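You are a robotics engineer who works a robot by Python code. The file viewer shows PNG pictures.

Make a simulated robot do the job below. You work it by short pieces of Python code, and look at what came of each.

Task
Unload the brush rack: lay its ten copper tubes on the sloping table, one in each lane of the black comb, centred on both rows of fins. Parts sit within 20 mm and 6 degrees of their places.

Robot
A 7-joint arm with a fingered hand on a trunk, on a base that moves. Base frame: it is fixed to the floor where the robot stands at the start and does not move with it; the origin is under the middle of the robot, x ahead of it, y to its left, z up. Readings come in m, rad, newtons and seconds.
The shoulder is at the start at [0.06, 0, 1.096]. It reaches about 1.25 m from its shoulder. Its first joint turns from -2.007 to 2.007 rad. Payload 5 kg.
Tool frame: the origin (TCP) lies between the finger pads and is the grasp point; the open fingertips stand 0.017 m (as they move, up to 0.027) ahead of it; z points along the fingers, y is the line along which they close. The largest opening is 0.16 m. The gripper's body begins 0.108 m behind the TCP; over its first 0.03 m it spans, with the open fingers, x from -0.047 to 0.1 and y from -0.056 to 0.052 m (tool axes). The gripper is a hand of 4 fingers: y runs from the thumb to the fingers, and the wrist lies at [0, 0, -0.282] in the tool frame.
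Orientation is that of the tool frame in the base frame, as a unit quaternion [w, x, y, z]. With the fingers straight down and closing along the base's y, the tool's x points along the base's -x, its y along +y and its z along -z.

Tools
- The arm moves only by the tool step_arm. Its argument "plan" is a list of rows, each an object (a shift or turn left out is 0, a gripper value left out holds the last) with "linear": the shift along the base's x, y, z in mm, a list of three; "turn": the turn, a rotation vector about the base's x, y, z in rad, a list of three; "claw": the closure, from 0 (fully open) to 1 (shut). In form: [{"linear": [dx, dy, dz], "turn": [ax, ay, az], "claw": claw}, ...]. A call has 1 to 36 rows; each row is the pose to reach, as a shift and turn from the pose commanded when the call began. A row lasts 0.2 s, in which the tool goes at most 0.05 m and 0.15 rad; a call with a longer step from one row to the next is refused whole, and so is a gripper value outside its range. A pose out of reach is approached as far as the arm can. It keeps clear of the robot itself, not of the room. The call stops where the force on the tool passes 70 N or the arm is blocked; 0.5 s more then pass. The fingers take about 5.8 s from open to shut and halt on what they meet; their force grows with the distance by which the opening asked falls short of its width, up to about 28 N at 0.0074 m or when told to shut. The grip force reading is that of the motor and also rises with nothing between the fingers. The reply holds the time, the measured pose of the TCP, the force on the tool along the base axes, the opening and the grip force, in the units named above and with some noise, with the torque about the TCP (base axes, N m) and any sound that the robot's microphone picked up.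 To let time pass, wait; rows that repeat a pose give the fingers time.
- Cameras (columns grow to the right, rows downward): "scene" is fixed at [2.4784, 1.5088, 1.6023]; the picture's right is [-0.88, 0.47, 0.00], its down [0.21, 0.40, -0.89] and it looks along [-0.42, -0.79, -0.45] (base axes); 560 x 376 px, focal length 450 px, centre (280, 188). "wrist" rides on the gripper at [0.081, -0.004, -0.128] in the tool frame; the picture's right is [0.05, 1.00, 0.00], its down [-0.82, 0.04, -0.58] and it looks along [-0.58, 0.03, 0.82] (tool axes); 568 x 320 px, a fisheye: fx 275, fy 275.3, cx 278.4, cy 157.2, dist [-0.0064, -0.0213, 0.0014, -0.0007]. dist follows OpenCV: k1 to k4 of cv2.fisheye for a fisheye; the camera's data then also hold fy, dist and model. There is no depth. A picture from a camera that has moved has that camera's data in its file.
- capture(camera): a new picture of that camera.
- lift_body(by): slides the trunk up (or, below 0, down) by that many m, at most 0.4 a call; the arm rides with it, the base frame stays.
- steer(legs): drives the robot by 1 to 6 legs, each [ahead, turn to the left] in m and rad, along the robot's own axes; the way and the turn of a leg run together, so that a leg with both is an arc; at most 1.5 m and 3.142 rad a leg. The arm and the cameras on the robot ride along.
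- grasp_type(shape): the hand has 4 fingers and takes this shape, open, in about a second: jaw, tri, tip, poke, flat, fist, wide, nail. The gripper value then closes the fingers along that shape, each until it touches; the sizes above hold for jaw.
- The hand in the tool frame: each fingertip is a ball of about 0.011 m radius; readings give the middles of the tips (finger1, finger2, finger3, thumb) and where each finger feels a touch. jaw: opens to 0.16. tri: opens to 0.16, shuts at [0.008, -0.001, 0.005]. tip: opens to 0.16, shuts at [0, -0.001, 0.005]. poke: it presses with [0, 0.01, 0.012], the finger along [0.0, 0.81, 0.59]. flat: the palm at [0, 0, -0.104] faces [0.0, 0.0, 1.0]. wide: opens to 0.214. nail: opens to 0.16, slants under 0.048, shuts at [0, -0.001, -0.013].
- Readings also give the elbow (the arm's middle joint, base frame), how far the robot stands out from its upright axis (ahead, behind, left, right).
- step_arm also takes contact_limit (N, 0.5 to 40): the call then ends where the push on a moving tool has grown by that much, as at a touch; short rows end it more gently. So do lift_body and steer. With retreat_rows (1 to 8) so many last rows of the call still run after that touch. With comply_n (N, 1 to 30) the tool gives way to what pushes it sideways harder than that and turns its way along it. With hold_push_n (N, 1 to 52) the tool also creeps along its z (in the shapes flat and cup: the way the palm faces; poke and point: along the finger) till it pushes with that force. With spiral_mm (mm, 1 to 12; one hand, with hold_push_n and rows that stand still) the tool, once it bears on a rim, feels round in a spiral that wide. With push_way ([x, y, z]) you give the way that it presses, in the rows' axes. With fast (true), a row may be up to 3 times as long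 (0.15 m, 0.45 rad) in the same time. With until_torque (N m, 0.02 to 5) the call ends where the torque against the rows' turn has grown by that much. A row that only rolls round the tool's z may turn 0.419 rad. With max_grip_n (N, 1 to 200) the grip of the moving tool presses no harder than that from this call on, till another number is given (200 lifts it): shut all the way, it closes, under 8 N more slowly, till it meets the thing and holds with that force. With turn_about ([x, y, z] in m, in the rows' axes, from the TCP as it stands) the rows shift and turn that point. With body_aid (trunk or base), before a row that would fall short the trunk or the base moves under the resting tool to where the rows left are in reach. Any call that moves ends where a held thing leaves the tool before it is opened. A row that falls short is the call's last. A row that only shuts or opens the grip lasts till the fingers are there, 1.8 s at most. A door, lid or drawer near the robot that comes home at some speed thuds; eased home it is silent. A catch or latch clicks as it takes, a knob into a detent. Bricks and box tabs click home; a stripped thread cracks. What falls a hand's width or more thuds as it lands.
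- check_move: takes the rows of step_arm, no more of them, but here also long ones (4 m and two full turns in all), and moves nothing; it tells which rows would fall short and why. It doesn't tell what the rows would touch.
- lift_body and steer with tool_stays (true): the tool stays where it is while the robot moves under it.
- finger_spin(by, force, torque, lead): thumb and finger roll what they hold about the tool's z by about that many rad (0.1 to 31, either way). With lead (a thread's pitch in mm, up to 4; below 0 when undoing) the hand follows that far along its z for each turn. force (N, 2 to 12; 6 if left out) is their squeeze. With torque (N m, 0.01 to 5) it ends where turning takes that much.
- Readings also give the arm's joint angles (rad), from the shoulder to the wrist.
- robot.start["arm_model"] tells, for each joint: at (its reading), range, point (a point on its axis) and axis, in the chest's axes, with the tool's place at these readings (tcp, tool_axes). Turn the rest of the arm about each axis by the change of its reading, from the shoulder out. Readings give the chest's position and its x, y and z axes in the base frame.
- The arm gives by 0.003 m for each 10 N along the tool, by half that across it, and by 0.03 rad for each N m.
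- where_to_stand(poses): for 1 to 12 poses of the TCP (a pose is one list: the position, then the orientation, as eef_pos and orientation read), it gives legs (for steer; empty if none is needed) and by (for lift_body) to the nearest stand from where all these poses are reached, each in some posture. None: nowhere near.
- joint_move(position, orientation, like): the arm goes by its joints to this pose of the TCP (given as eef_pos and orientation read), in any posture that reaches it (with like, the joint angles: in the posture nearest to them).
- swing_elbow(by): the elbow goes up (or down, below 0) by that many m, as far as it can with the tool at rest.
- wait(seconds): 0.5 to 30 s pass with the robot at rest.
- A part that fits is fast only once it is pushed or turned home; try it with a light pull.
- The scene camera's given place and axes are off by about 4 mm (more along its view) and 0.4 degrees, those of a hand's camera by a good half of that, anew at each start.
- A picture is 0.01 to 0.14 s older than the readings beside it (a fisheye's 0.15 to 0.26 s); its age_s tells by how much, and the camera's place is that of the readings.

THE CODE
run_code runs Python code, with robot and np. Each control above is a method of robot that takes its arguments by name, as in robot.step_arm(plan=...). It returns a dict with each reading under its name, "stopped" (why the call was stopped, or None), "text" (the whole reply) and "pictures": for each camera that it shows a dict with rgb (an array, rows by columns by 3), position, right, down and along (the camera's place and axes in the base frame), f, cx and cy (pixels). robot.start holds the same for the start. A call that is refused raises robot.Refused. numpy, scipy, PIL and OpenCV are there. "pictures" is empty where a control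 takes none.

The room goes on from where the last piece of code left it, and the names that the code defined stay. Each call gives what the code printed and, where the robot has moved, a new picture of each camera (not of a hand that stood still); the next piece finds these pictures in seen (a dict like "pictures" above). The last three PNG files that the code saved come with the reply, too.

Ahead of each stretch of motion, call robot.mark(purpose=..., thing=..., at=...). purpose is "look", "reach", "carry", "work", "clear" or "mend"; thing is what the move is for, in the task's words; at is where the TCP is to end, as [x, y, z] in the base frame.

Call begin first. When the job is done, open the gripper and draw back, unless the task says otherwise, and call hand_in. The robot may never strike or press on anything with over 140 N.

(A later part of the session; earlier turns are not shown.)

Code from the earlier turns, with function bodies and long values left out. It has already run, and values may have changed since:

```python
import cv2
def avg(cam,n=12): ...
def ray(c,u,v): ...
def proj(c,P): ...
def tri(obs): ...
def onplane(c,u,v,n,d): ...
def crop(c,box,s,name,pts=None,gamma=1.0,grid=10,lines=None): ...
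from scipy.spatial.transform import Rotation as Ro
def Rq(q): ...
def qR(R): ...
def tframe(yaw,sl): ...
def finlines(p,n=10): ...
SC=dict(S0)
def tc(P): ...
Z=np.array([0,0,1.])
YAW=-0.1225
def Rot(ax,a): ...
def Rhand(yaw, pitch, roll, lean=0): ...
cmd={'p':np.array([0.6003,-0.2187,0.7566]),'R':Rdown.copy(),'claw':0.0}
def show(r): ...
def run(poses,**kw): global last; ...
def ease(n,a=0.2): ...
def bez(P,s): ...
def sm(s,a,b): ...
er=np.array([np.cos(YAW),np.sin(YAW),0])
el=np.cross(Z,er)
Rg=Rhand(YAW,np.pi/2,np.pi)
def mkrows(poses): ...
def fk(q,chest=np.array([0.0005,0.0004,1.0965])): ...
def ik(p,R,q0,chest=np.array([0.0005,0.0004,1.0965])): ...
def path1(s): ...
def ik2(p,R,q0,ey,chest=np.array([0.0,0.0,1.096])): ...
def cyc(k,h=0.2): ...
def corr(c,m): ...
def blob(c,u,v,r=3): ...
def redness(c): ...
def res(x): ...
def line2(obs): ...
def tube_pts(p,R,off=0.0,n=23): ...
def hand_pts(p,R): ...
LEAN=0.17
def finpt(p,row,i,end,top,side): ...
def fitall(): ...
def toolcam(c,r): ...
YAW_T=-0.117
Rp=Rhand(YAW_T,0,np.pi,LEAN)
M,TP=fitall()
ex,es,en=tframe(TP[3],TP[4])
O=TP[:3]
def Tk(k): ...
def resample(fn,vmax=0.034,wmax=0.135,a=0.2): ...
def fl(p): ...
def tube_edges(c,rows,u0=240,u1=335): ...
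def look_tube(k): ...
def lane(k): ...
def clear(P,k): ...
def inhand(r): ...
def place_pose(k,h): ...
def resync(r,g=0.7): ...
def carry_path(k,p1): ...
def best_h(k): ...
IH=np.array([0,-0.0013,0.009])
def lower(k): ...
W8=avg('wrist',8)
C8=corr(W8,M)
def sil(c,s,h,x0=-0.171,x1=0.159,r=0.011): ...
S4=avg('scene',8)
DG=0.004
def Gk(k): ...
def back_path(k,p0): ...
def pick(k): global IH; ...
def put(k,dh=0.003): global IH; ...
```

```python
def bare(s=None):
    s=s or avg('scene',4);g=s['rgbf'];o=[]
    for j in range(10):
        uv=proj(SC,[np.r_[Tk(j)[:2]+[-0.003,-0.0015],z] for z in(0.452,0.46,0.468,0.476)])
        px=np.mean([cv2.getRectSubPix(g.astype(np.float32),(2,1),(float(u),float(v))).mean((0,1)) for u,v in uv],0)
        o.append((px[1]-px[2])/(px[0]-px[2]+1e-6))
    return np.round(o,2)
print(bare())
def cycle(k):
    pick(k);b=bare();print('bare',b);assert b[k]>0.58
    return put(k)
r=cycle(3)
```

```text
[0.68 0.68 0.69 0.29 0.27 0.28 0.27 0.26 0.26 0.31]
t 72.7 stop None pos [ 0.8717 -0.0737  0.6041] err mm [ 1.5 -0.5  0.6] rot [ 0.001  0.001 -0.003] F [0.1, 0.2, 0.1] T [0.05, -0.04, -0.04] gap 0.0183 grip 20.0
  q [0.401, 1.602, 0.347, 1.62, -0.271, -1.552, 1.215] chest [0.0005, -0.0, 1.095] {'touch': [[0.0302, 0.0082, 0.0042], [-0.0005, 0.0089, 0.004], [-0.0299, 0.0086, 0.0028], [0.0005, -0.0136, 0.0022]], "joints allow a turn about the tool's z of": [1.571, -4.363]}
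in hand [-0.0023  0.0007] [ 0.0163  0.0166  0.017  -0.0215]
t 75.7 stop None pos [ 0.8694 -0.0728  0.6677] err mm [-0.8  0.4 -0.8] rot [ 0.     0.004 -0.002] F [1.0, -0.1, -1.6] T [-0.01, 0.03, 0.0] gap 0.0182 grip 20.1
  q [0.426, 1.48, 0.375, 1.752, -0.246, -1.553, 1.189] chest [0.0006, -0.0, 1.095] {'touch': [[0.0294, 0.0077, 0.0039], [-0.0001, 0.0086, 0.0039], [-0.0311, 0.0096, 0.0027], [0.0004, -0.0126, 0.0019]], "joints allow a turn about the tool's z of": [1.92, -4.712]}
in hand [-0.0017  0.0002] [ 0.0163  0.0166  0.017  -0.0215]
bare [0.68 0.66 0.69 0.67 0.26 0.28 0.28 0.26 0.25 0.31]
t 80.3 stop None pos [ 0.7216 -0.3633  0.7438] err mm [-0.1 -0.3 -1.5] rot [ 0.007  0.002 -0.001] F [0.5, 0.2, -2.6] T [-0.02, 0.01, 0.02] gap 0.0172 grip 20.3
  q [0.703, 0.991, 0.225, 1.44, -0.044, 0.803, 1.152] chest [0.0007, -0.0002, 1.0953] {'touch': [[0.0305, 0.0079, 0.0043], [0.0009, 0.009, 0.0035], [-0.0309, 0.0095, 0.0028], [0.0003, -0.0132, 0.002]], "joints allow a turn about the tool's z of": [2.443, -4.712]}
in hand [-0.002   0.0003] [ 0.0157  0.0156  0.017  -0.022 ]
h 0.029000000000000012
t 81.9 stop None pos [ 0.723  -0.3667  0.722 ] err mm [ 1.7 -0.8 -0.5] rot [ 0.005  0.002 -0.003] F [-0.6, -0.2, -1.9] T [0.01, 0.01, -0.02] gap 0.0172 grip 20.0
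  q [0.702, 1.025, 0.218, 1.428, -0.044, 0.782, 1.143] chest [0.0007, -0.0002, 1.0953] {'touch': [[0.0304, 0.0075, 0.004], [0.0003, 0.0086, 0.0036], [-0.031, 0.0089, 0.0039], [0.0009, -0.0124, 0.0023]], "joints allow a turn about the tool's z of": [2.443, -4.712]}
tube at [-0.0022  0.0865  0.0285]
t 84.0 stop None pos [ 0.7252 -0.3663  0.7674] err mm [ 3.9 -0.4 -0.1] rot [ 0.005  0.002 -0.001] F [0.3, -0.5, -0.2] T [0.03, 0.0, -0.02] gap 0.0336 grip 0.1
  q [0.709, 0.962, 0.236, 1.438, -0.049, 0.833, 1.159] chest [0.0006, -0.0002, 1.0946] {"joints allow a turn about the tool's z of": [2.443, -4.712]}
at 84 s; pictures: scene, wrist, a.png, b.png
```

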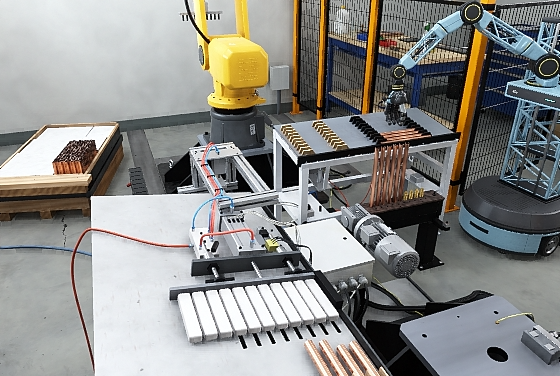

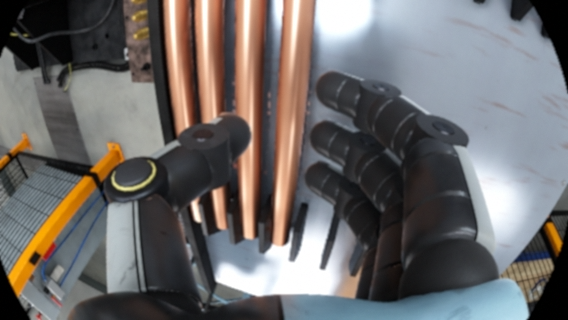

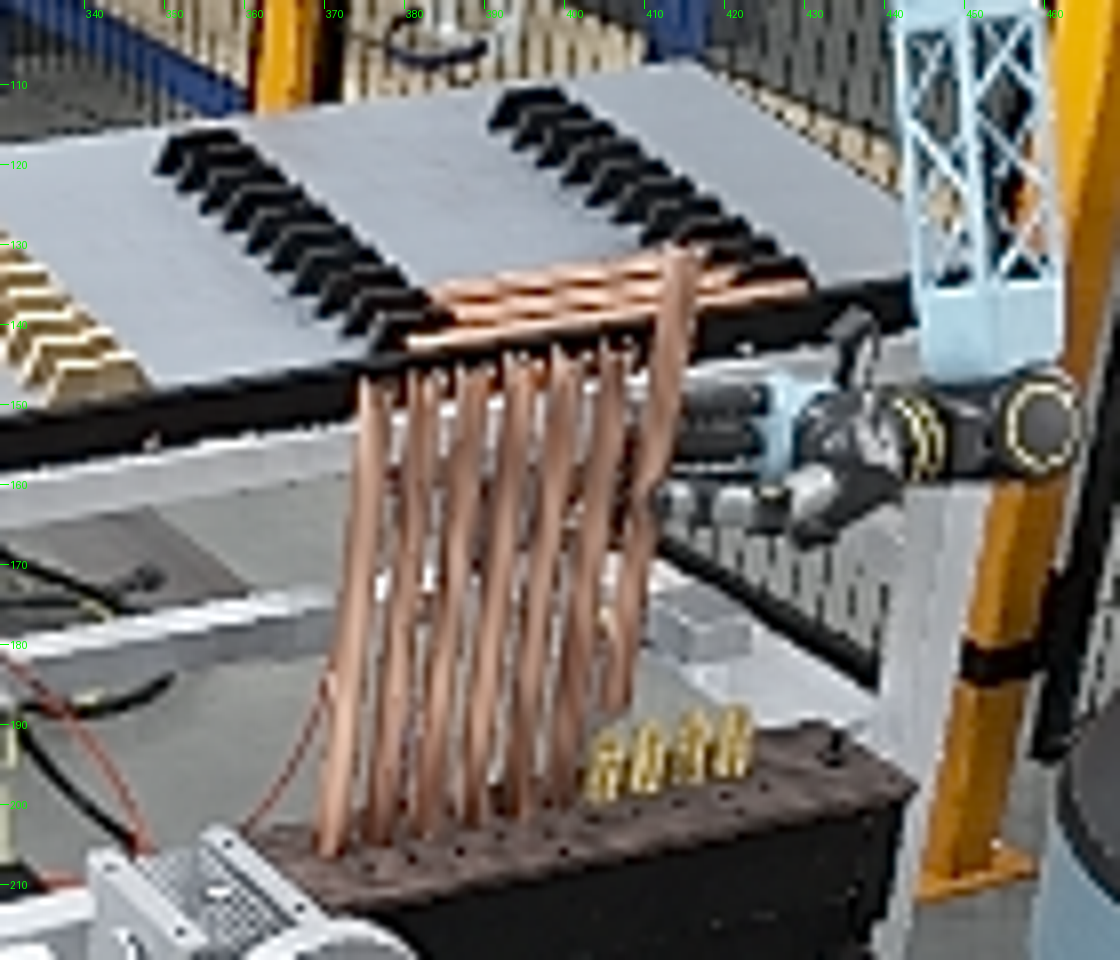

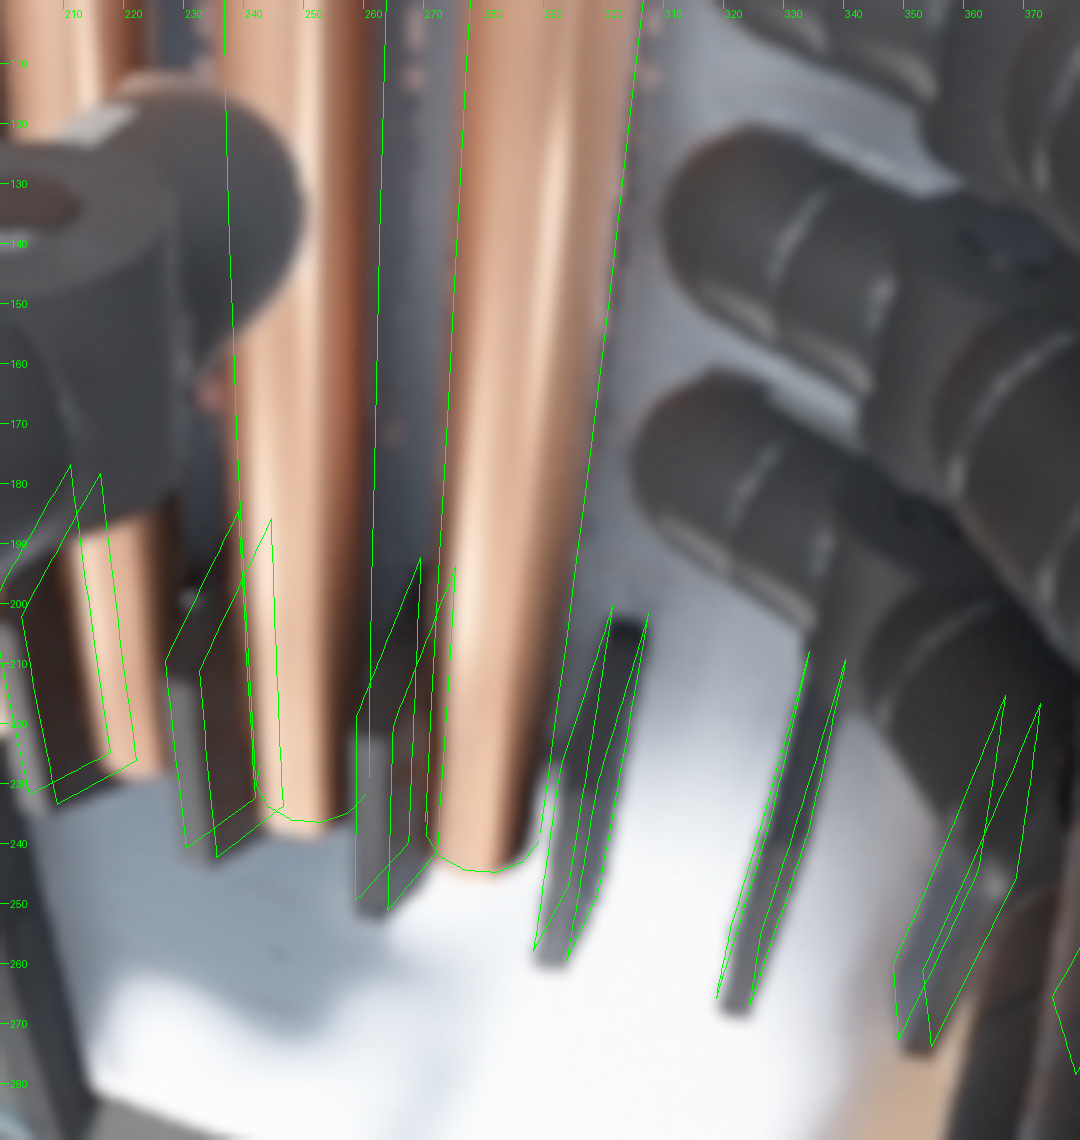

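```python
DG=0.0045
def place_pose(k,h): return O+ex*(-0.0055)+es*lane(k)+en*h-Rp@IH
def pick(k):
    global IH
    G=Gk(k);robot.mark(purpose='reach',thing=f'copper tube {k+1}',at=fl(G))
    r=run(back_path(k,cmd['p'].copy())+[(G,Rg,1.0)],max_grip_n=20);assert r['stopped'] is None
    IH=inhand(r);assert -0.004<IH[2]<0.0075
    robot.mark(purpose='carry',thing=f'copper tube {k+1}',at=fl(place_pose(k,0.024)))
    r=run([(G+0.065*s*Z,Rg,None) for s in np.linspace(0,1,14)[1:]],contact_limit=12);IH=(IH+inhand(r))/2
    assert r['stopped'] is None
    return r
def cycle(k):
    pick(k);b=bare();print('bare',b);assert b[k]>0.55
    return put(k,0.002)
r=cycle(4)
```

```text
t 90.5 stop None pos [ 0.9027 -0.077   0.6031] err mm [-1.7  0.5 -0.4] rot [ 0.004 -0.     0.005] F [0.4, 0.5, 0.6] T [0.02, 0.02, -0.03] gap 0.0187 grip 20.3
  q [0.394, 1.604, 0.356, 1.546, -0.271, -1.484, 1.229] chest [0.0005, -0.0001, 1.0925] {'touch': [[0.0302, 0.0097, 0.0065], [0.0001, 0.0102, 0.0056], [-0.0298, 0.0104, 0.0057], [0.0, -0.0124, 0.004]], "joints allow a turn about the tool's z of": [1.571, -4.363]}
in hand [-0.0011  0.0053] [ 0.0179  0.0176  0.0185 -0.0224]
t 93.5 stop None pos [ 0.9041 -0.0785  0.6676] err mm [-0.3 -1.  -0.9] rot [ 0.003 -0.     0.006] F [-0.4, 0.3, -1.1] T [0.0, 0.02, -0.01] gap 0.0179 grip 19.8
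  q [0.417, 1.482, 0.38, 1.674, -0.244, -1.48, 1.204] chest [0.0005, -0.0001, 1.0925] {'touch': [[0.0305, 0.0091, 0.0062], [0.0003, 0.0104, 0.0059], [-0.0299, 0.0105, 0.0065], [0.0005, -0.0117, 0.0037]], "joints allow a turn about the tool's z of": [1.92, -4.712]}
in hand [-0.0008  0.0053] [ 0.0179  0.0176  0.0185 -0.0224]
bare [0.65 0.68 0.7  0.68 0.66 0.28 0.28 0.26 0.25 0.31]
t 98.8 stop None pos [ 0.7145 -0.3962  0.7556] err mm [-1.6  0.5  0.9] rot [-0.001  0.002  0.005] F [-0.8, 0.0, -2.7] T [0.02, 0.02, 0.02] gap 0.0177 grip 20.3
  q [0.749, 0.993, 0.241, 1.403, -0.072, 0.841, 1.127] chest [-0.0002, -0.0001, 1.0941] {'touch': [[0.0302, 0.0093, 0.0055], [-0.0006, 0.0102, 0.006], [-0.03, 0.0101, 0.006], [0.0005, -0.0116, 0.0032]], "joints allow a turn about the tool's z of": [2.443, -4.712]}
in hand [-0.0009  0.0043] [ 0.0179  0.0176  0.0185 -0.0224]
h 0.023500000000000007
t 100.5 stop None pos [ 0.7158 -0.4006  0.7254] err mm [ 0.2 -0.4 -0.6] rot [-0.001  0.002  0.005] F [-0.2, 0.2, -2.1] T [-0.03, 0.01, 0.0] gap 0.0182 grip 20.3
  q [0.744, 1.038, 0.23, 1.386, -0.072, 0.815, 1.117] chest [-0.0003, -0.0001, 1.0941] {'touch': [[0.0289, 0.0096, 0.0066], [0.0005, 0.0092, 0.0052], [-0.0299, 0.0101, 0.0045], [0.0006, -0.0115, 0.0047]], "joints allow a turn about the tool's z of": [2.443, -4.712]}
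tube at [-0.0053  0.1209  0.0229]
t 102.6 stop None pos [ 0.7171 -0.4     0.7706] err mm [ 1.5  0.2 -0.4] rot [-0.001  0.002  0.005] F [-0.1, -0.4, 0.5] T [0.04, 0.0, -0.05] gap 0.0341 grip 0.1
  q [0.744, 0.976, 0.23, 1.395, -0.056, 0.866, 1.117] chest [-0.0001, -0.0003, 1.0941] {"joints allow a turn about the tool's z of": [2.443, -4.712]}
at 103 s; pictures: scene, wrist, b.png
```

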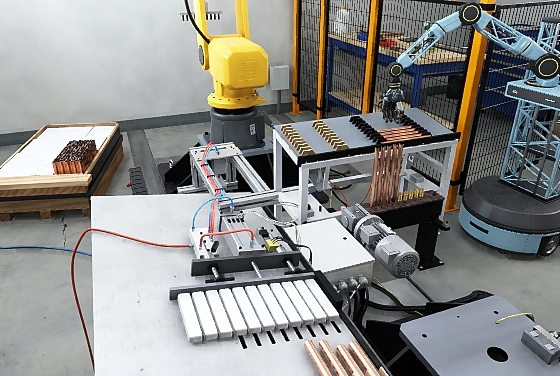

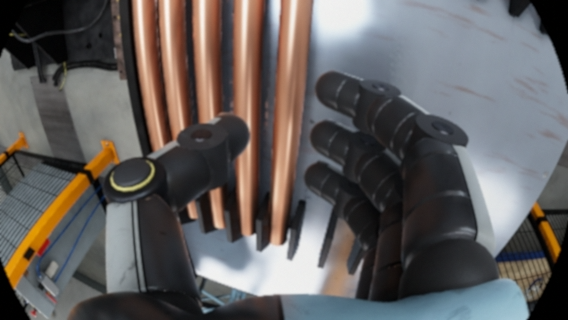

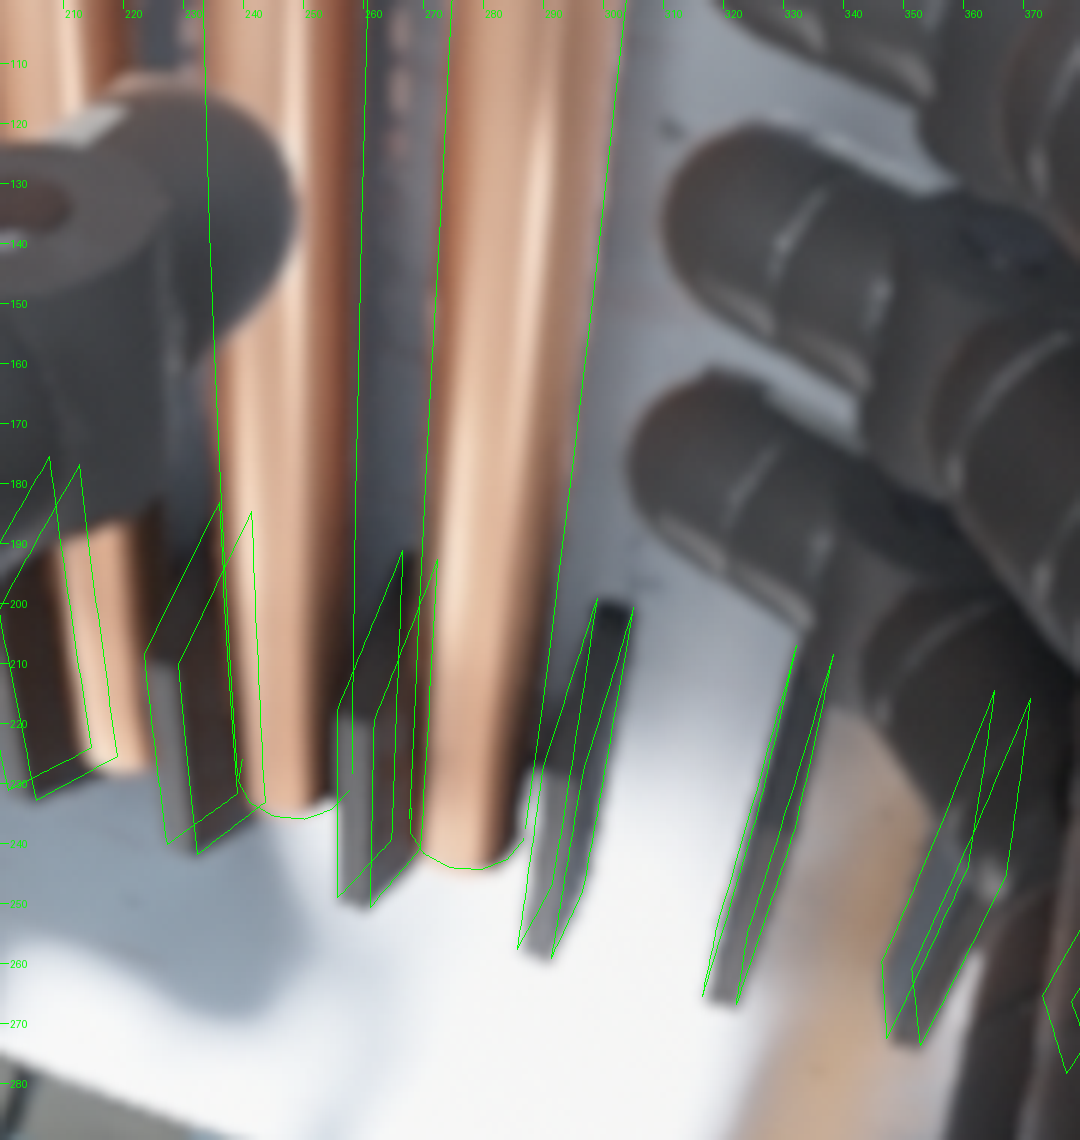

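```python
cmd['R']=Ro.from_rotvec([0.002,0.001,0.002]).as_matrix()@cmd['R'];cmd['p']=cmd['p']+[0,0,-0.0004]
DG=0.004
r=cycle(5)
```

```text
t 109.4 stop None pos [ 0.9405 -0.0827  0.6049] err mm [ 0.8 -0.9  1.4] rot [ 0.004 -0.003  0.005] F [0.4, 0.1, 0.6] T [0.03, 0.01, 0.02] gap 0.0189 grip 19.1
  q [0.375, 1.62, 0.363, 1.443, -0.262, -1.403, 1.244] chest [-0.0002, -0.0, 1.0939] {'touch': [[0.0297, 0.009, 0.0037], [0.0003, 0.0104, 0.0039], [-0.0304, 0.0102, 0.004], [0.0, -0.0121, 0.0013]], "joints allow a turn about the tool's z of": [1.571, -4.363]}
in hand [-0.0009  0.0001] [ 0.0168  0.0181  0.0185 -0.0211]
t 112.4 stop None pos [ 0.9396 -0.0816  0.6684] err mm [-0.1  0.2 -0.1] rot [ 0.007 -0.003  0.005] F [-0.8, -0.5, -2.3] T [0.02, -0.03, -0.03] gap 0.0176 grip 20.1
  q [0.393, 1.491, 0.374, 1.581, -0.229, -1.41, 1.23] chest [-0.0, 0.0011, 1.0933] {'touch': [[0.0298, 0.0092, 0.004], [-0.0004, 0.0106, 0.0035], [-0.0298, 0.0097, 0.0035], [0.0, -0.0111, 0.0016]], "joints allow a turn about the tool's z of": [1.92, -4.712]}
in hand [-0.0005 -0.0005] [ 0.0168  0.0181  0.0185 -0.0212]
bare [0.65 0.67 0.69 0.68 0.68 0.66 0.28 0.26 0.25 0.31]
t 117.9 stop None pos [ 0.7105 -0.4292  0.7523] err mm [-1.5  0.4 -1.5] rot [ 0.    -0.006 -0.006] F [0.5, -0.9, -1.2] T [0.02, -0.01, 0.0] gap 0.0176 grip 19.8
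  q [0.777, 1.018, 0.232, 1.353, -0.063, 0.866, 1.089] chest [-0.0001, -0.0008, 1.0949] {'touch': [[0.0303, 0.0088, 0.0043], [-0.0001, 0.0088, 0.0036], [-0.0297, 0.0085, 0.0023], [-0.0007, -0.0124, 0.0024]], "joints allow a turn about the tool's z of": [2.443, -4.712]}
in hand [-0.0018  0.0004] [ 0.0168  0.0171  0.0168 -0.0212]
h 0.02800000000000001
t 119.6 stop None pos [ 0.7111 -0.434   0.7309] err mm [-0.5 -0.8  0.7] rot [ 0.    -0.006 -0.006] F [0.3, 0.1, -1.4] T [-0.02, 0.0, 0.01] gap 0.0176 grip 19.7
  q [0.775, 1.052, 0.225, 1.333, -0.061, 0.85, 1.08] chest [-0.0001, -0.0008, 1.0949] {'touch': [[0.0297, 0.0085, 0.0038], [0.0004, 0.0087, 0.0031], [-0.0299, 0.0084, 0.0025], [-0.0003, -0.0121, 0.0022]], "joints allow a turn about the tool's z of": [2.443, -4.712]}
tube at [-0.0059  0.1561  0.0286]
t 121.7 stop None pos [ 0.7132 -0.4323  0.7736] err mm [ 1.6  0.9 -1.6] rot [ 0.    -0.006 -0.006] F [-0.3, 0.2, -0.1] T [0.02, 0.0, 0.0] gap 0.0339 grip 0.1
  q [0.773, 0.997, 0.225, 1.344, -0.049, 0.895, 1.082] chest [-0.0, -0.0009, 1.0948] {"joints allow a turn about the tool's z of": [2.443, -4.712]}
at 122 s; pictures: scene, wrist, b.png
```

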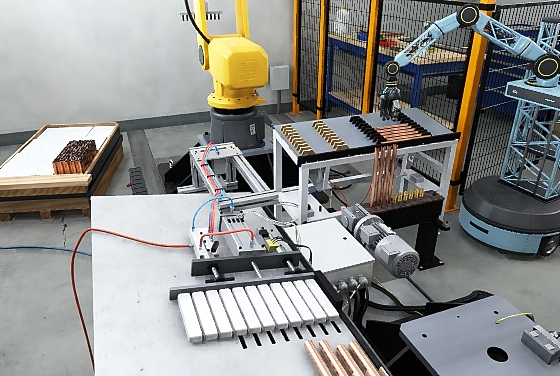

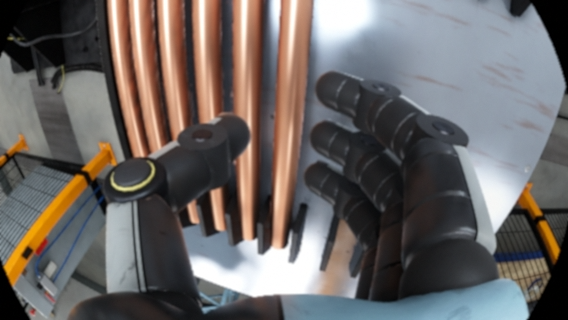

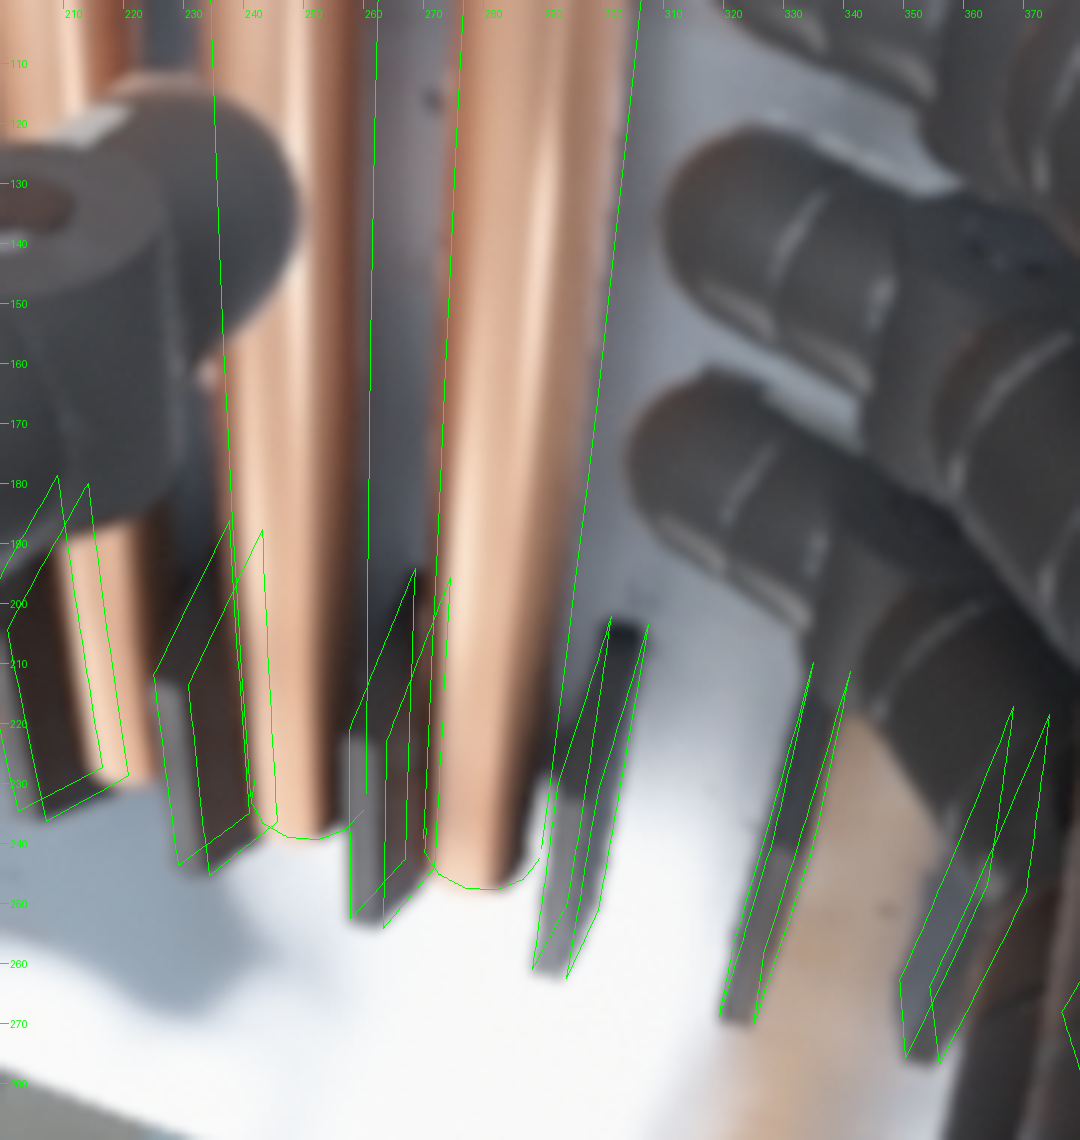

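```python
cmd['R']=Ro.from_rotvec([0.0,-0.002,-0.001]).as_matrix()@cmd['R']
DG=0.0048
r=cycle(6)
```

```text
t 128.7 stop None pos [ 0.9745 -0.0852  0.6022] err mm [ 0.9  0.8 -1.3] rot [-0.004  0.007  0.005] F [0.7, -0.3, 0.2] T [0.04, -0.04, 0.01] gap 0.0179 grip 20.0
  q [0.353, 1.62, 0.36, 1.363, -0.241, -1.326, 1.255] chest [0.0003, -0.0005, 1.0891] {'touch': [[0.03, 0.011, 0.0053], [0.0007, 0.0118, 0.0041], [-0.0296, 0.0109, 0.0048], [0.0003, -0.0112, 0.0029]], "joints allow a turn about the tool's z of": [1.745, -4.363]}
in hand [0.0001 0.0022] [ 0.0186  0.0192  0.0188 -0.0192]
t 131.8 stop None pos [ 0.9737 -0.0866  0.6679] err mm [ 0.1 -0.6 -0.6] rot [-0.002  0.009  0.001] F [-0.2, -0.2, -1.6] T [0.02, -0.01, -0.03] gap 0.0179 grip 20.5
  q [0.379, 1.496, 0.38, 1.499, -0.216, -1.332, 1.23] chest [0.0006, -0.0005, 1.0891] {'touch': [[0.0309, 0.0112, 0.0052], [-0.0003, 0.0113, 0.0048], [-0.0295, 0.0107, 0.0053], [0.0001, -0.0108, 0.0034]], "joints allow a turn about the tool's z of": [1.92, -4.712]}
in hand [0.0002 0.0032] [ 0.0186  0.0192  0.0188 -0.0192]
bare [0.67 0.66 0.68 0.69 0.67 0.66 0.63 0.27 0.25 0.31]
t 137.6 stop None pos [ 0.7075 -0.4631  0.7623] err mm [-0.4  0.2  1. ] rot [-0.004 -0.001 -0.006] F [0.3, 1.0, -2.0] T [-0.03, 0.06, 0.0] gap 0.0176 grip 20.1
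  q [0.791, 1.028, 0.208, 1.285, -0.044, 0.929, 1.045] chest [0.0004, -0.0007, 1.0886] {'touch': [[0.0297, 0.0115, 0.0053], [0.0005, 0.0113, 0.0041], [-0.0304, 0.0113, 0.0046], [-0.0009, -0.0114, 0.0028]], "joints allow a turn about the tool's z of": [2.443, -4.538]}
in hand [0.    0.002] [ 0.0186  0.0192  0.0188 -0.0192]
h 0.02600000000000001
t 139.2 stop None pos [ 0.7084 -0.4675  0.7344] err mm [ 0.9 -0.9 -0.7] rot [-0.004 -0.001 -0.006] F [0.8, 0.6, -1.4] T [0.0, 0.0, 0.02] gap 0.0176 grip 20.4
  q [0.789, 1.068, 0.201, 1.267, -0.042, 0.906, 1.035] chest [0.0004, -0.0008, 1.0886] {'touch': [[0.0306, 0.0112, 0.0052], [-0.0001, 0.0114, 0.0039], [-0.0293, 0.0108, 0.0056], [0.0002, -0.0102, 0.0026]], "joints allow a turn about the tool's z of": [2.443, -4.538]}
tube at [-0.0045  0.1905  0.0252]
t 141.3 stop None pos [ 0.7086 -0.467   0.7798] err mm [ 1.1 -0.4 -0.3] rot [-0.006  0.001 -0.005] F [0.1, -0.1, -0.1] T [0.02, 0.02, -0.01] gap 0.0357 grip 0.1
  q [0.787, 1.007, 0.199, 1.281, -0.031, 0.949, 1.037] chest [0.0008, 0.0007, 1.0886] {"joints allow a turn about the tool's z of": [2.443, -4.538]}
at 141 s; pictures: scene, wrist, b.png
```

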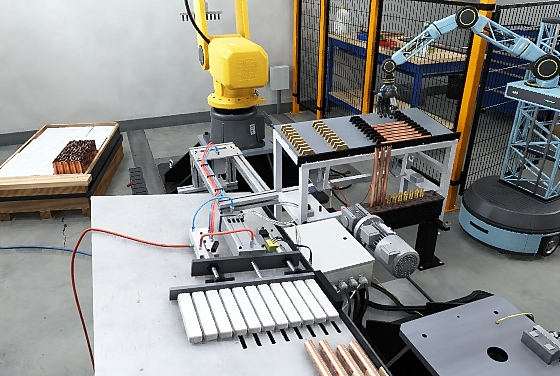

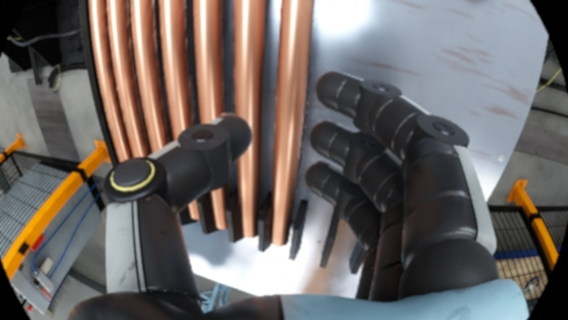

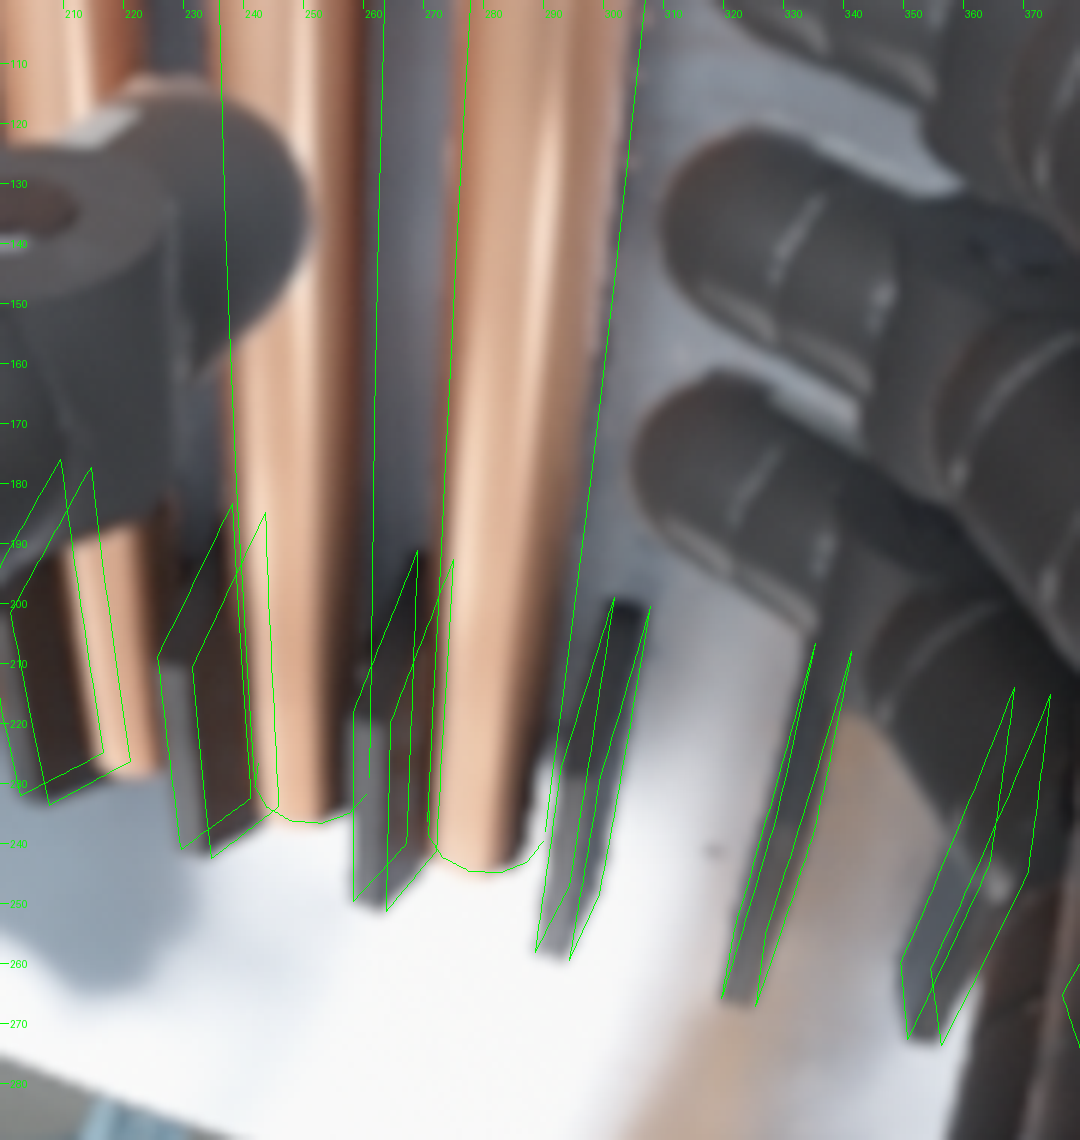

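```python
cmd['R']=Ro.from_rotvec([-0.002,0.002,0.0]).as_matrix()@cmd['R']
def lane(k): return 0.0344*(k-0.5)
r=cycle(7)
print(robot.check_move(plan=mkrows(back_path(9,cmd['p'].copy()))[0])['text'])
```

```text
t 148.7 stop None pos [ 1.0098 -0.0911  0.6037] err mm [ 1.5 -0.9  0.2] rot [ 0.005 -0.003  0.004] F [-0.4, -0.8, 0.5] T [0.04, 0.0, 0.01] gap 0.0173 grip 20.0
  q [0.354, 1.656, 0.393, 1.244, -0.265, -1.246, 1.257] chest [0.0002, -0.0005, 1.0908] {'touch': [[0.0299, 0.0111, 0.0052], [0.0007, 0.0103, 0.0044], [-0.0288, 0.0105, 0.0051], [0.0, -0.0107, 0.0032]], "joints allow a turn about the tool's z of": [1.571, -4.538]}
in hand [-0.      0.0031] [ 0.0188  0.0191  0.0171 -0.0212]
t 151.8 stop None pos [ 1.0104 -0.0914  0.6669] err mm [ 2.1 -1.2 -1.6] rot [ 0.004 -0.003  0.002] F [0.5, -0.2, -1.5] T [0.03, -0.02, -0.02] gap 0.0172 grip 20.0
  q [0.372, 1.527, 0.4, 1.388, -0.229, -1.258, 1.237] chest [0.0, -0.0009, 1.089] {'touch': [[0.03, 0.0102, 0.0057], [0.0002, 0.0101, 0.0041], [-0.0295, 0.0101, 0.0054], [0.0011, -0.0108, 0.0022]], "joints allow a turn about the tool's z of": [1.92, -4.712]}
in hand [-0.0004  0.0023] [ 0.0181  0.0191  0.0171 -0.0212]
bare [0.67 0.67 0.69 0.68 0.67 0.67 0.63 0.65 0.24 0.31]
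t 157.8 stop None pos [ 0.7057 -0.4962  0.7659] err mm [1.9 0.6 0.3] rot [-0.004 -0.     0.003] F [0.2, -0.2, -1.8] T [-0.01, 0.01, 0.02] gap 0.0165 grip 20.3
  q [0.803, 1.058, 0.182, 1.206, -0.019, 0.981, 0.991] chest [-0.0004, 0.0002, 1.0906] {'touch': [[0.0294, 0.0098, 0.0039], [-0.0003, 0.01, 0.0043], [-0.0297, 0.0098, 0.0053], [-0.0002, -0.0113, 0.0042]], "joints allow a turn about the tool's z of": [2.443, -4.538]}
in hand [-0.0006  0.0038] [ 0.0181  0.0174  0.0171 -0.0212]
h 0.02500000000000001
t 159.5 stop None pos [ 0.7035 -0.5003  0.7408] err mm [0.1 0.3 1.5] rot [ 0.     0.    -0.001] F [0.1, -0.3, -0.9] T [-0.02, 0.0, -0.02] gap 0.0165 grip 20.2
  q [0.805, 1.094, 0.175, 1.19, -0.017, 0.96, 0.983] chest [-0.0005, 0.0002, 1.0906] {'touch': [[0.0298, 0.01, 0.0049], [0.0003, 0.0102, 0.0057], [-0.0299, 0.0105, 0.0052], [-0.0003, -0.0111, 0.0038]], "joints allow a turn about the tool's z of": [2.443, -4.538]}
tube at [-0.0054  0.2235  0.0265]
t 161.6 stop None pos [ 0.7017 -0.499   0.7842] err mm [-1.7  1.6 -0.1] rot [-0.002 -0.002  0.   ] F [0.8, -1.0, -1.5] T [0.04, 0.05, -0.01] gap 0.0343 grip 0.0
  q [0.803, 1.031, 0.173, 1.211, -0.009, 0.998, 0.984] chest [-0.0004, 0.0001, 1.0905] {"joints allow a turn about the tool's z of": [2.443, -4.538]}
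every row is in reach
fingertips at the last pose, as now bent (base frame): [[1.082, -0.128, 0.634], [1.081, -0.127, 0.604], [1.082, -0.128, 0.574], [1.086, -0.07, 0.604]]
at 162 s; pictures: scene, wrist, b.png
```

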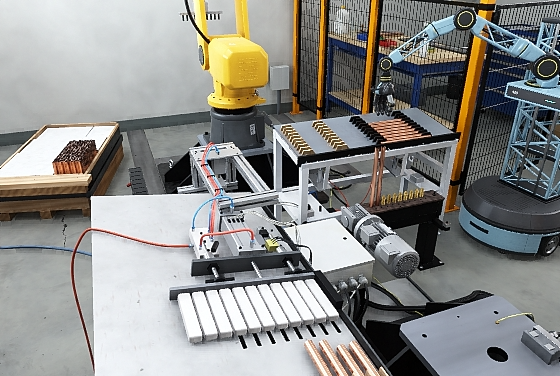

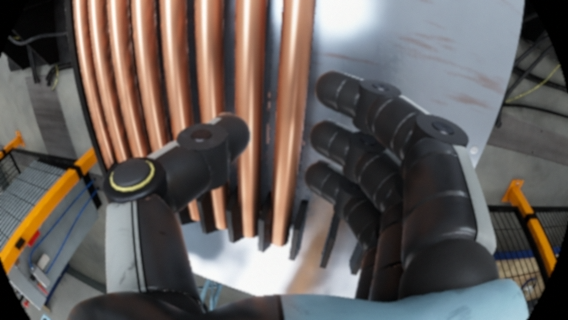

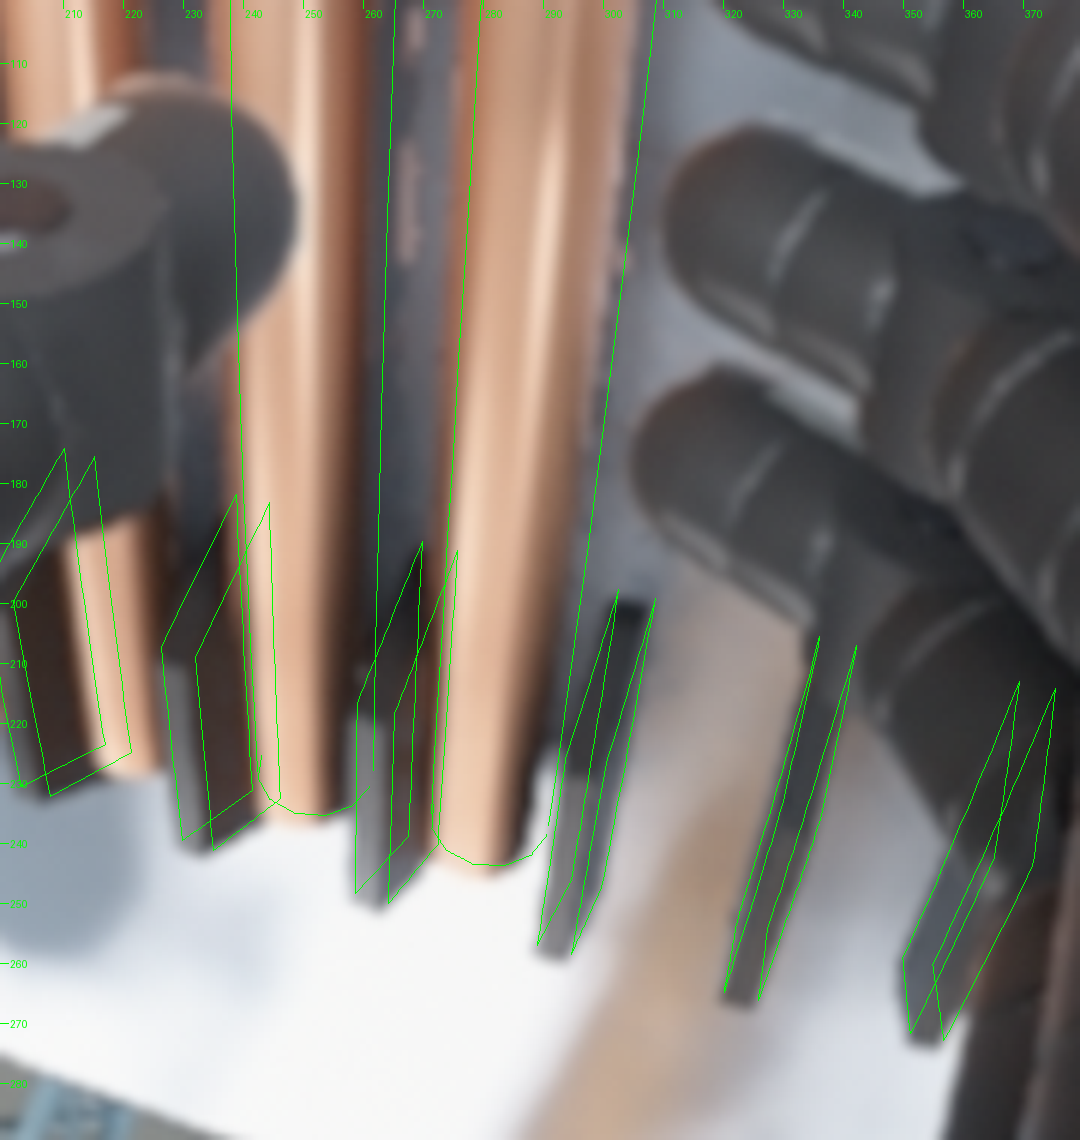

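```python
def lane(k): return 0.0344*(k-0.5)-0.0005
r=cycle(8)
```

```text
t 168.6 stop None pos [ 1.0433 -0.0964  0.6043] err mm [ 0.2 -1.9  0.8] rot [ 0.    -0.     0.006] F [-0.4, -0.1, 0.5] T [-0.03, 0.01, -0.03] gap 0.0182 grip 20.5
  q [0.346, 1.688, 0.417, 1.129, -0.281, -1.159, 1.255] chest [-0.0004, 0.0004, 1.0905] {'touch': [[0.0302, 0.0109, 0.0052], [-0.0003, 0.0108, 0.0054], [-0.0297, 0.0096, 0.0052], [0.0001, -0.0113, 0.0034]], "joints allow a turn about the tool's z of": [1.571, -4.712]}
in hand [-0.0004  0.0035] [ 0.0187  0.0185  0.0184 -0.0209]
t 171.6 stop None pos [ 1.043  -0.0954  0.6679] err mm [-0.1 -0.9 -0.6] rot [-0.001  0.     0.005] F [-0.6, 0.5, -1.9] T [0.0, 0.02, 0.02] gap 0.0181 grip 20.1
  q [0.374, 1.564, 0.436, 1.276, -0.25, -1.169, 1.22] chest [-0.0003, 0.0004, 1.0905] {'touch': [[0.0298, 0.0106, 0.0051], [-0.0004, 0.0109, 0.0052], [-0.0306, 0.0096, 0.0043], [-0.0004, -0.0108, 0.0037]], "joints allow a turn about the tool's z of": [1.92, -4.887]}
in hand [-0.0001  0.0034] [ 0.0187  0.0185  0.0184 -0.0209]
bare [0.66 0.67 0.69 0.69 0.67 0.68 0.65 0.66 0.64 0.31]
t 178.0 stop None pos [ 0.702  -0.5297  0.7701] err mm [ 2.3  0.7 -0.5] rot [0.003 0.002 0.001] F [0.2, -0.4, -1.4] T [-0.03, 0.03, -0.02] gap 0.0171 grip 19.9
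  q [0.801, 1.089, 0.126, 1.117, 0.031, 1.042, 0.934] chest [-0.0003, 0.0001, 1.0907] {'touch': [[0.0297, 0.01, 0.0047], [0.0001, 0.0089, 0.0057], [-0.03, 0.0101, 0.0063], [0.0001, -0.012, 0.0057]], "joints allow a turn about the tool's z of": [2.443, -4.363]}
in hand [-0.0012  0.0062] [ 0.0187  0.0181  0.0184 -0.0209]
h 0.023500000000000007
t 179.8 stop None pos [ 0.7009 -0.535   0.7436] err mm [ 1.7 -0.2 -0. ] rot [0.001 0.002 0.001] F [-0.3, 0.1, -2.7] T [-0.04, -0.03, 0.01] gap 0.0171 grip 20.1
  q [0.803, 1.129, 0.12, 1.096, 0.033, 1.023, 0.923] chest [-0.0004, 0.0002, 1.0907] {'touch': [[0.0295, 0.0105, 0.005], [0.0005, 0.0094, 0.005], [-0.0299, 0.0103, 0.0062], [0.0001, -0.0117, 0.0051]], "joints allow a turn about the tool's z of": [2.443, -4.363]}
tube at [-0.0038  0.2575  0.0235]
t 181.9 stop None pos [ 0.6992 -0.5352  0.7857] err mm [-0.  -0.4 -2.9] rot [0.001 0.002 0.001] F [0.9, -0.8, -0.6] T [-0.01, -0.01, -0.01] gap 0.0345 grip 0.0
  q [0.801, 1.072, 0.117, 1.11, 0.04, 1.063, 0.927] chest [-0.0003, 0.0, 1.0906] {"joints allow a turn about the tool's z of": [2.443, -4.363]}
at 182 s; pictures: scene, wrist, b.png
```

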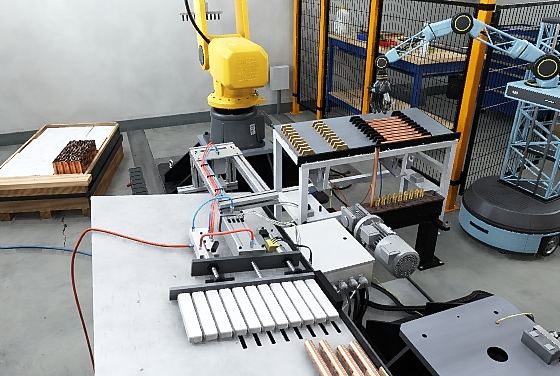

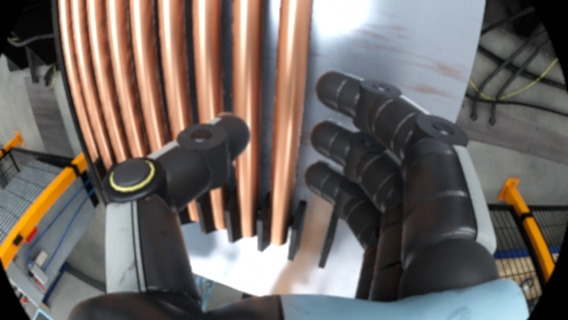

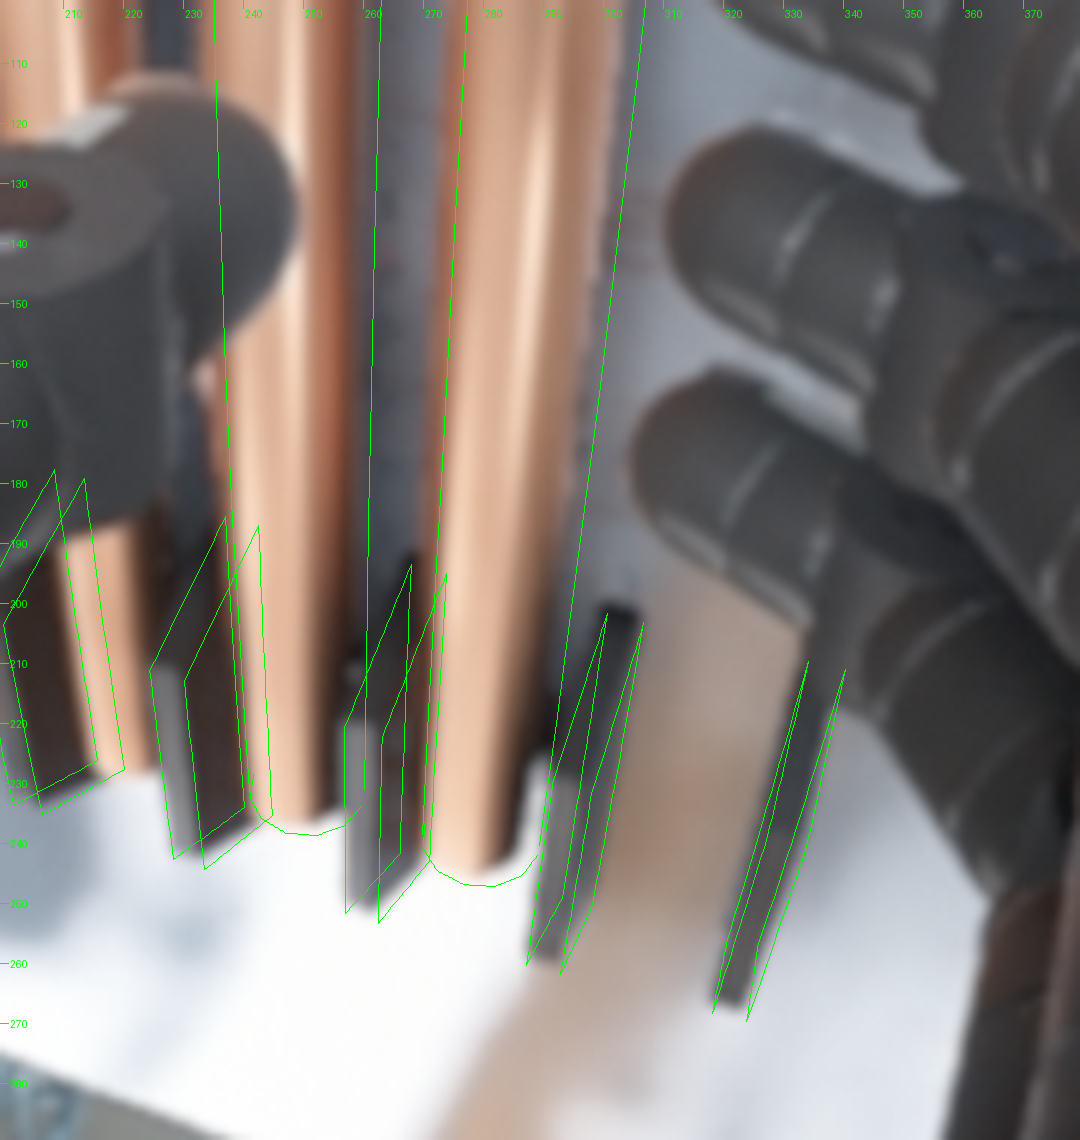

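```python
DG=0.0042
r=cycle(9)
```

```text
t 189.2 stop None pos [ 1.0783 -0.1     0.6021] err mm [-0.1 -1.1 -1.4] rot [-0.001  0.006  0.002] F [-0.6, -0.3, 0.0] T [0.01, -0.01, -0.03] gap 0.0192 grip 20.2
  q [0.337, 1.738, 0.471, 0.984, -0.311, -1.052, 1.244] chest [-0.0004, 0.0004, 1.0901] {'touch': [[0.0297, 0.0098, 0.0045], [-0.0001, 0.0105, 0.0052], [-0.0303, 0.0099, 0.0046], [-0.0006, -0.0119, 0.0021]], "joints allow a turn about the tool's z of": [1.396, -4.887]}
in hand [-0.0009  0.0019] [ 0.0177  0.0172  0.0181 -0.0222]
t 192.2 stop None pos [ 1.0785 -0.0992  0.6678] err mm [ 0.1 -0.3 -0.7] rot [-0.001  0.006  0.002] F [0.3, -0.7, -2.1] T [0.0, -0.01, 0.0] gap 0.019 grip 20.4
  q [0.375, 1.606, 0.487, 1.154, -0.272, -1.073, 1.199] chest [-0.0003, 0.0004, 1.0901] {'touch': [[0.0292, 0.0105, 0.0053], [0.0001, 0.01, 0.0045], [-0.0304, 0.0104, 0.005], [0.0004, -0.0125, 0.0024]], "joints allow a turn about the tool's z of": [1.745, -5.061]}
in hand [-0.0011  0.0029] [ 0.0177  0.0172  0.0181 -0.0212]
bare [0.66 0.67 0.68 0.68 0.68 0.65 0.64 0.67 0.67 0.67]
t 199.2 stop None pos [ 0.6948 -0.5662  0.7728] err mm [-0.7 -1.4 -1.1] rot [ 0.001  0.002 -0.005] F [-0.2, 0.1, -1.9] T [-0.04, 0.0, -0.02] gap 0.0181 grip 19.7
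  q [0.799, 1.127, 0.059, 1.021, 0.091, 1.1, 0.876] chest [-0.0005, 0.0002, 1.0902] {'touch': [[0.0306, 0.0101, 0.0055], [-0.0002, 0.0097, 0.0056], [-0.0296, 0.0096, 0.0046], [-0.0011, -0.0118, 0.0025]], "joints allow a turn about the tool's z of": [2.443, -4.363]}
in hand [-0.001   0.0033] [ 0.0177  0.0172  0.0181 -0.0224]
h 0.02600000000000001
t 200.9 stop None pos [ 0.6951 -0.5685  0.7464] err mm [-0.  -0.3 -2.1] rot [ 0.001  0.002 -0.005] F [0.2, 0.8, -2.2] T [0.02, 0.03, 0.01] gap 0.0181 grip 19.7
  q [0.801, 1.164, 0.056, 1.004, 0.093, 1.08, 0.869] chest [-0.0004, 0.0001, 1.0902] {'touch': [[0.03, 0.0102, 0.0053], [-0.0001, 0.0105, 0.0052], [-0.0299, 0.0098, 0.0053], [-0.0005, -0.0119, 0.0032]], "joints allow a turn about the tool's z of": [2.443, -4.363]}
tube at [-0.0055  0.2919  0.0239]
t 202.8 stop None pos [ 0.6951 -0.5677  0.7923] err mm [-0.   0.5 -1.2] rot [-0.002  0.    -0.005] F [0.3, -0.3, -0.3] T [0.02, -0.02, 0.0] gap 0.0348 grip 0.0
  q [0.798, 1.107, 0.052, 1.018, 0.096, 1.124, 0.873] chest [-0.0003, 0.0001, 1.0902] {"joints allow a turn about the tool's z of": [2.443, -4.363]}
at 203 s; pictures: scene, wrist, b.png
```

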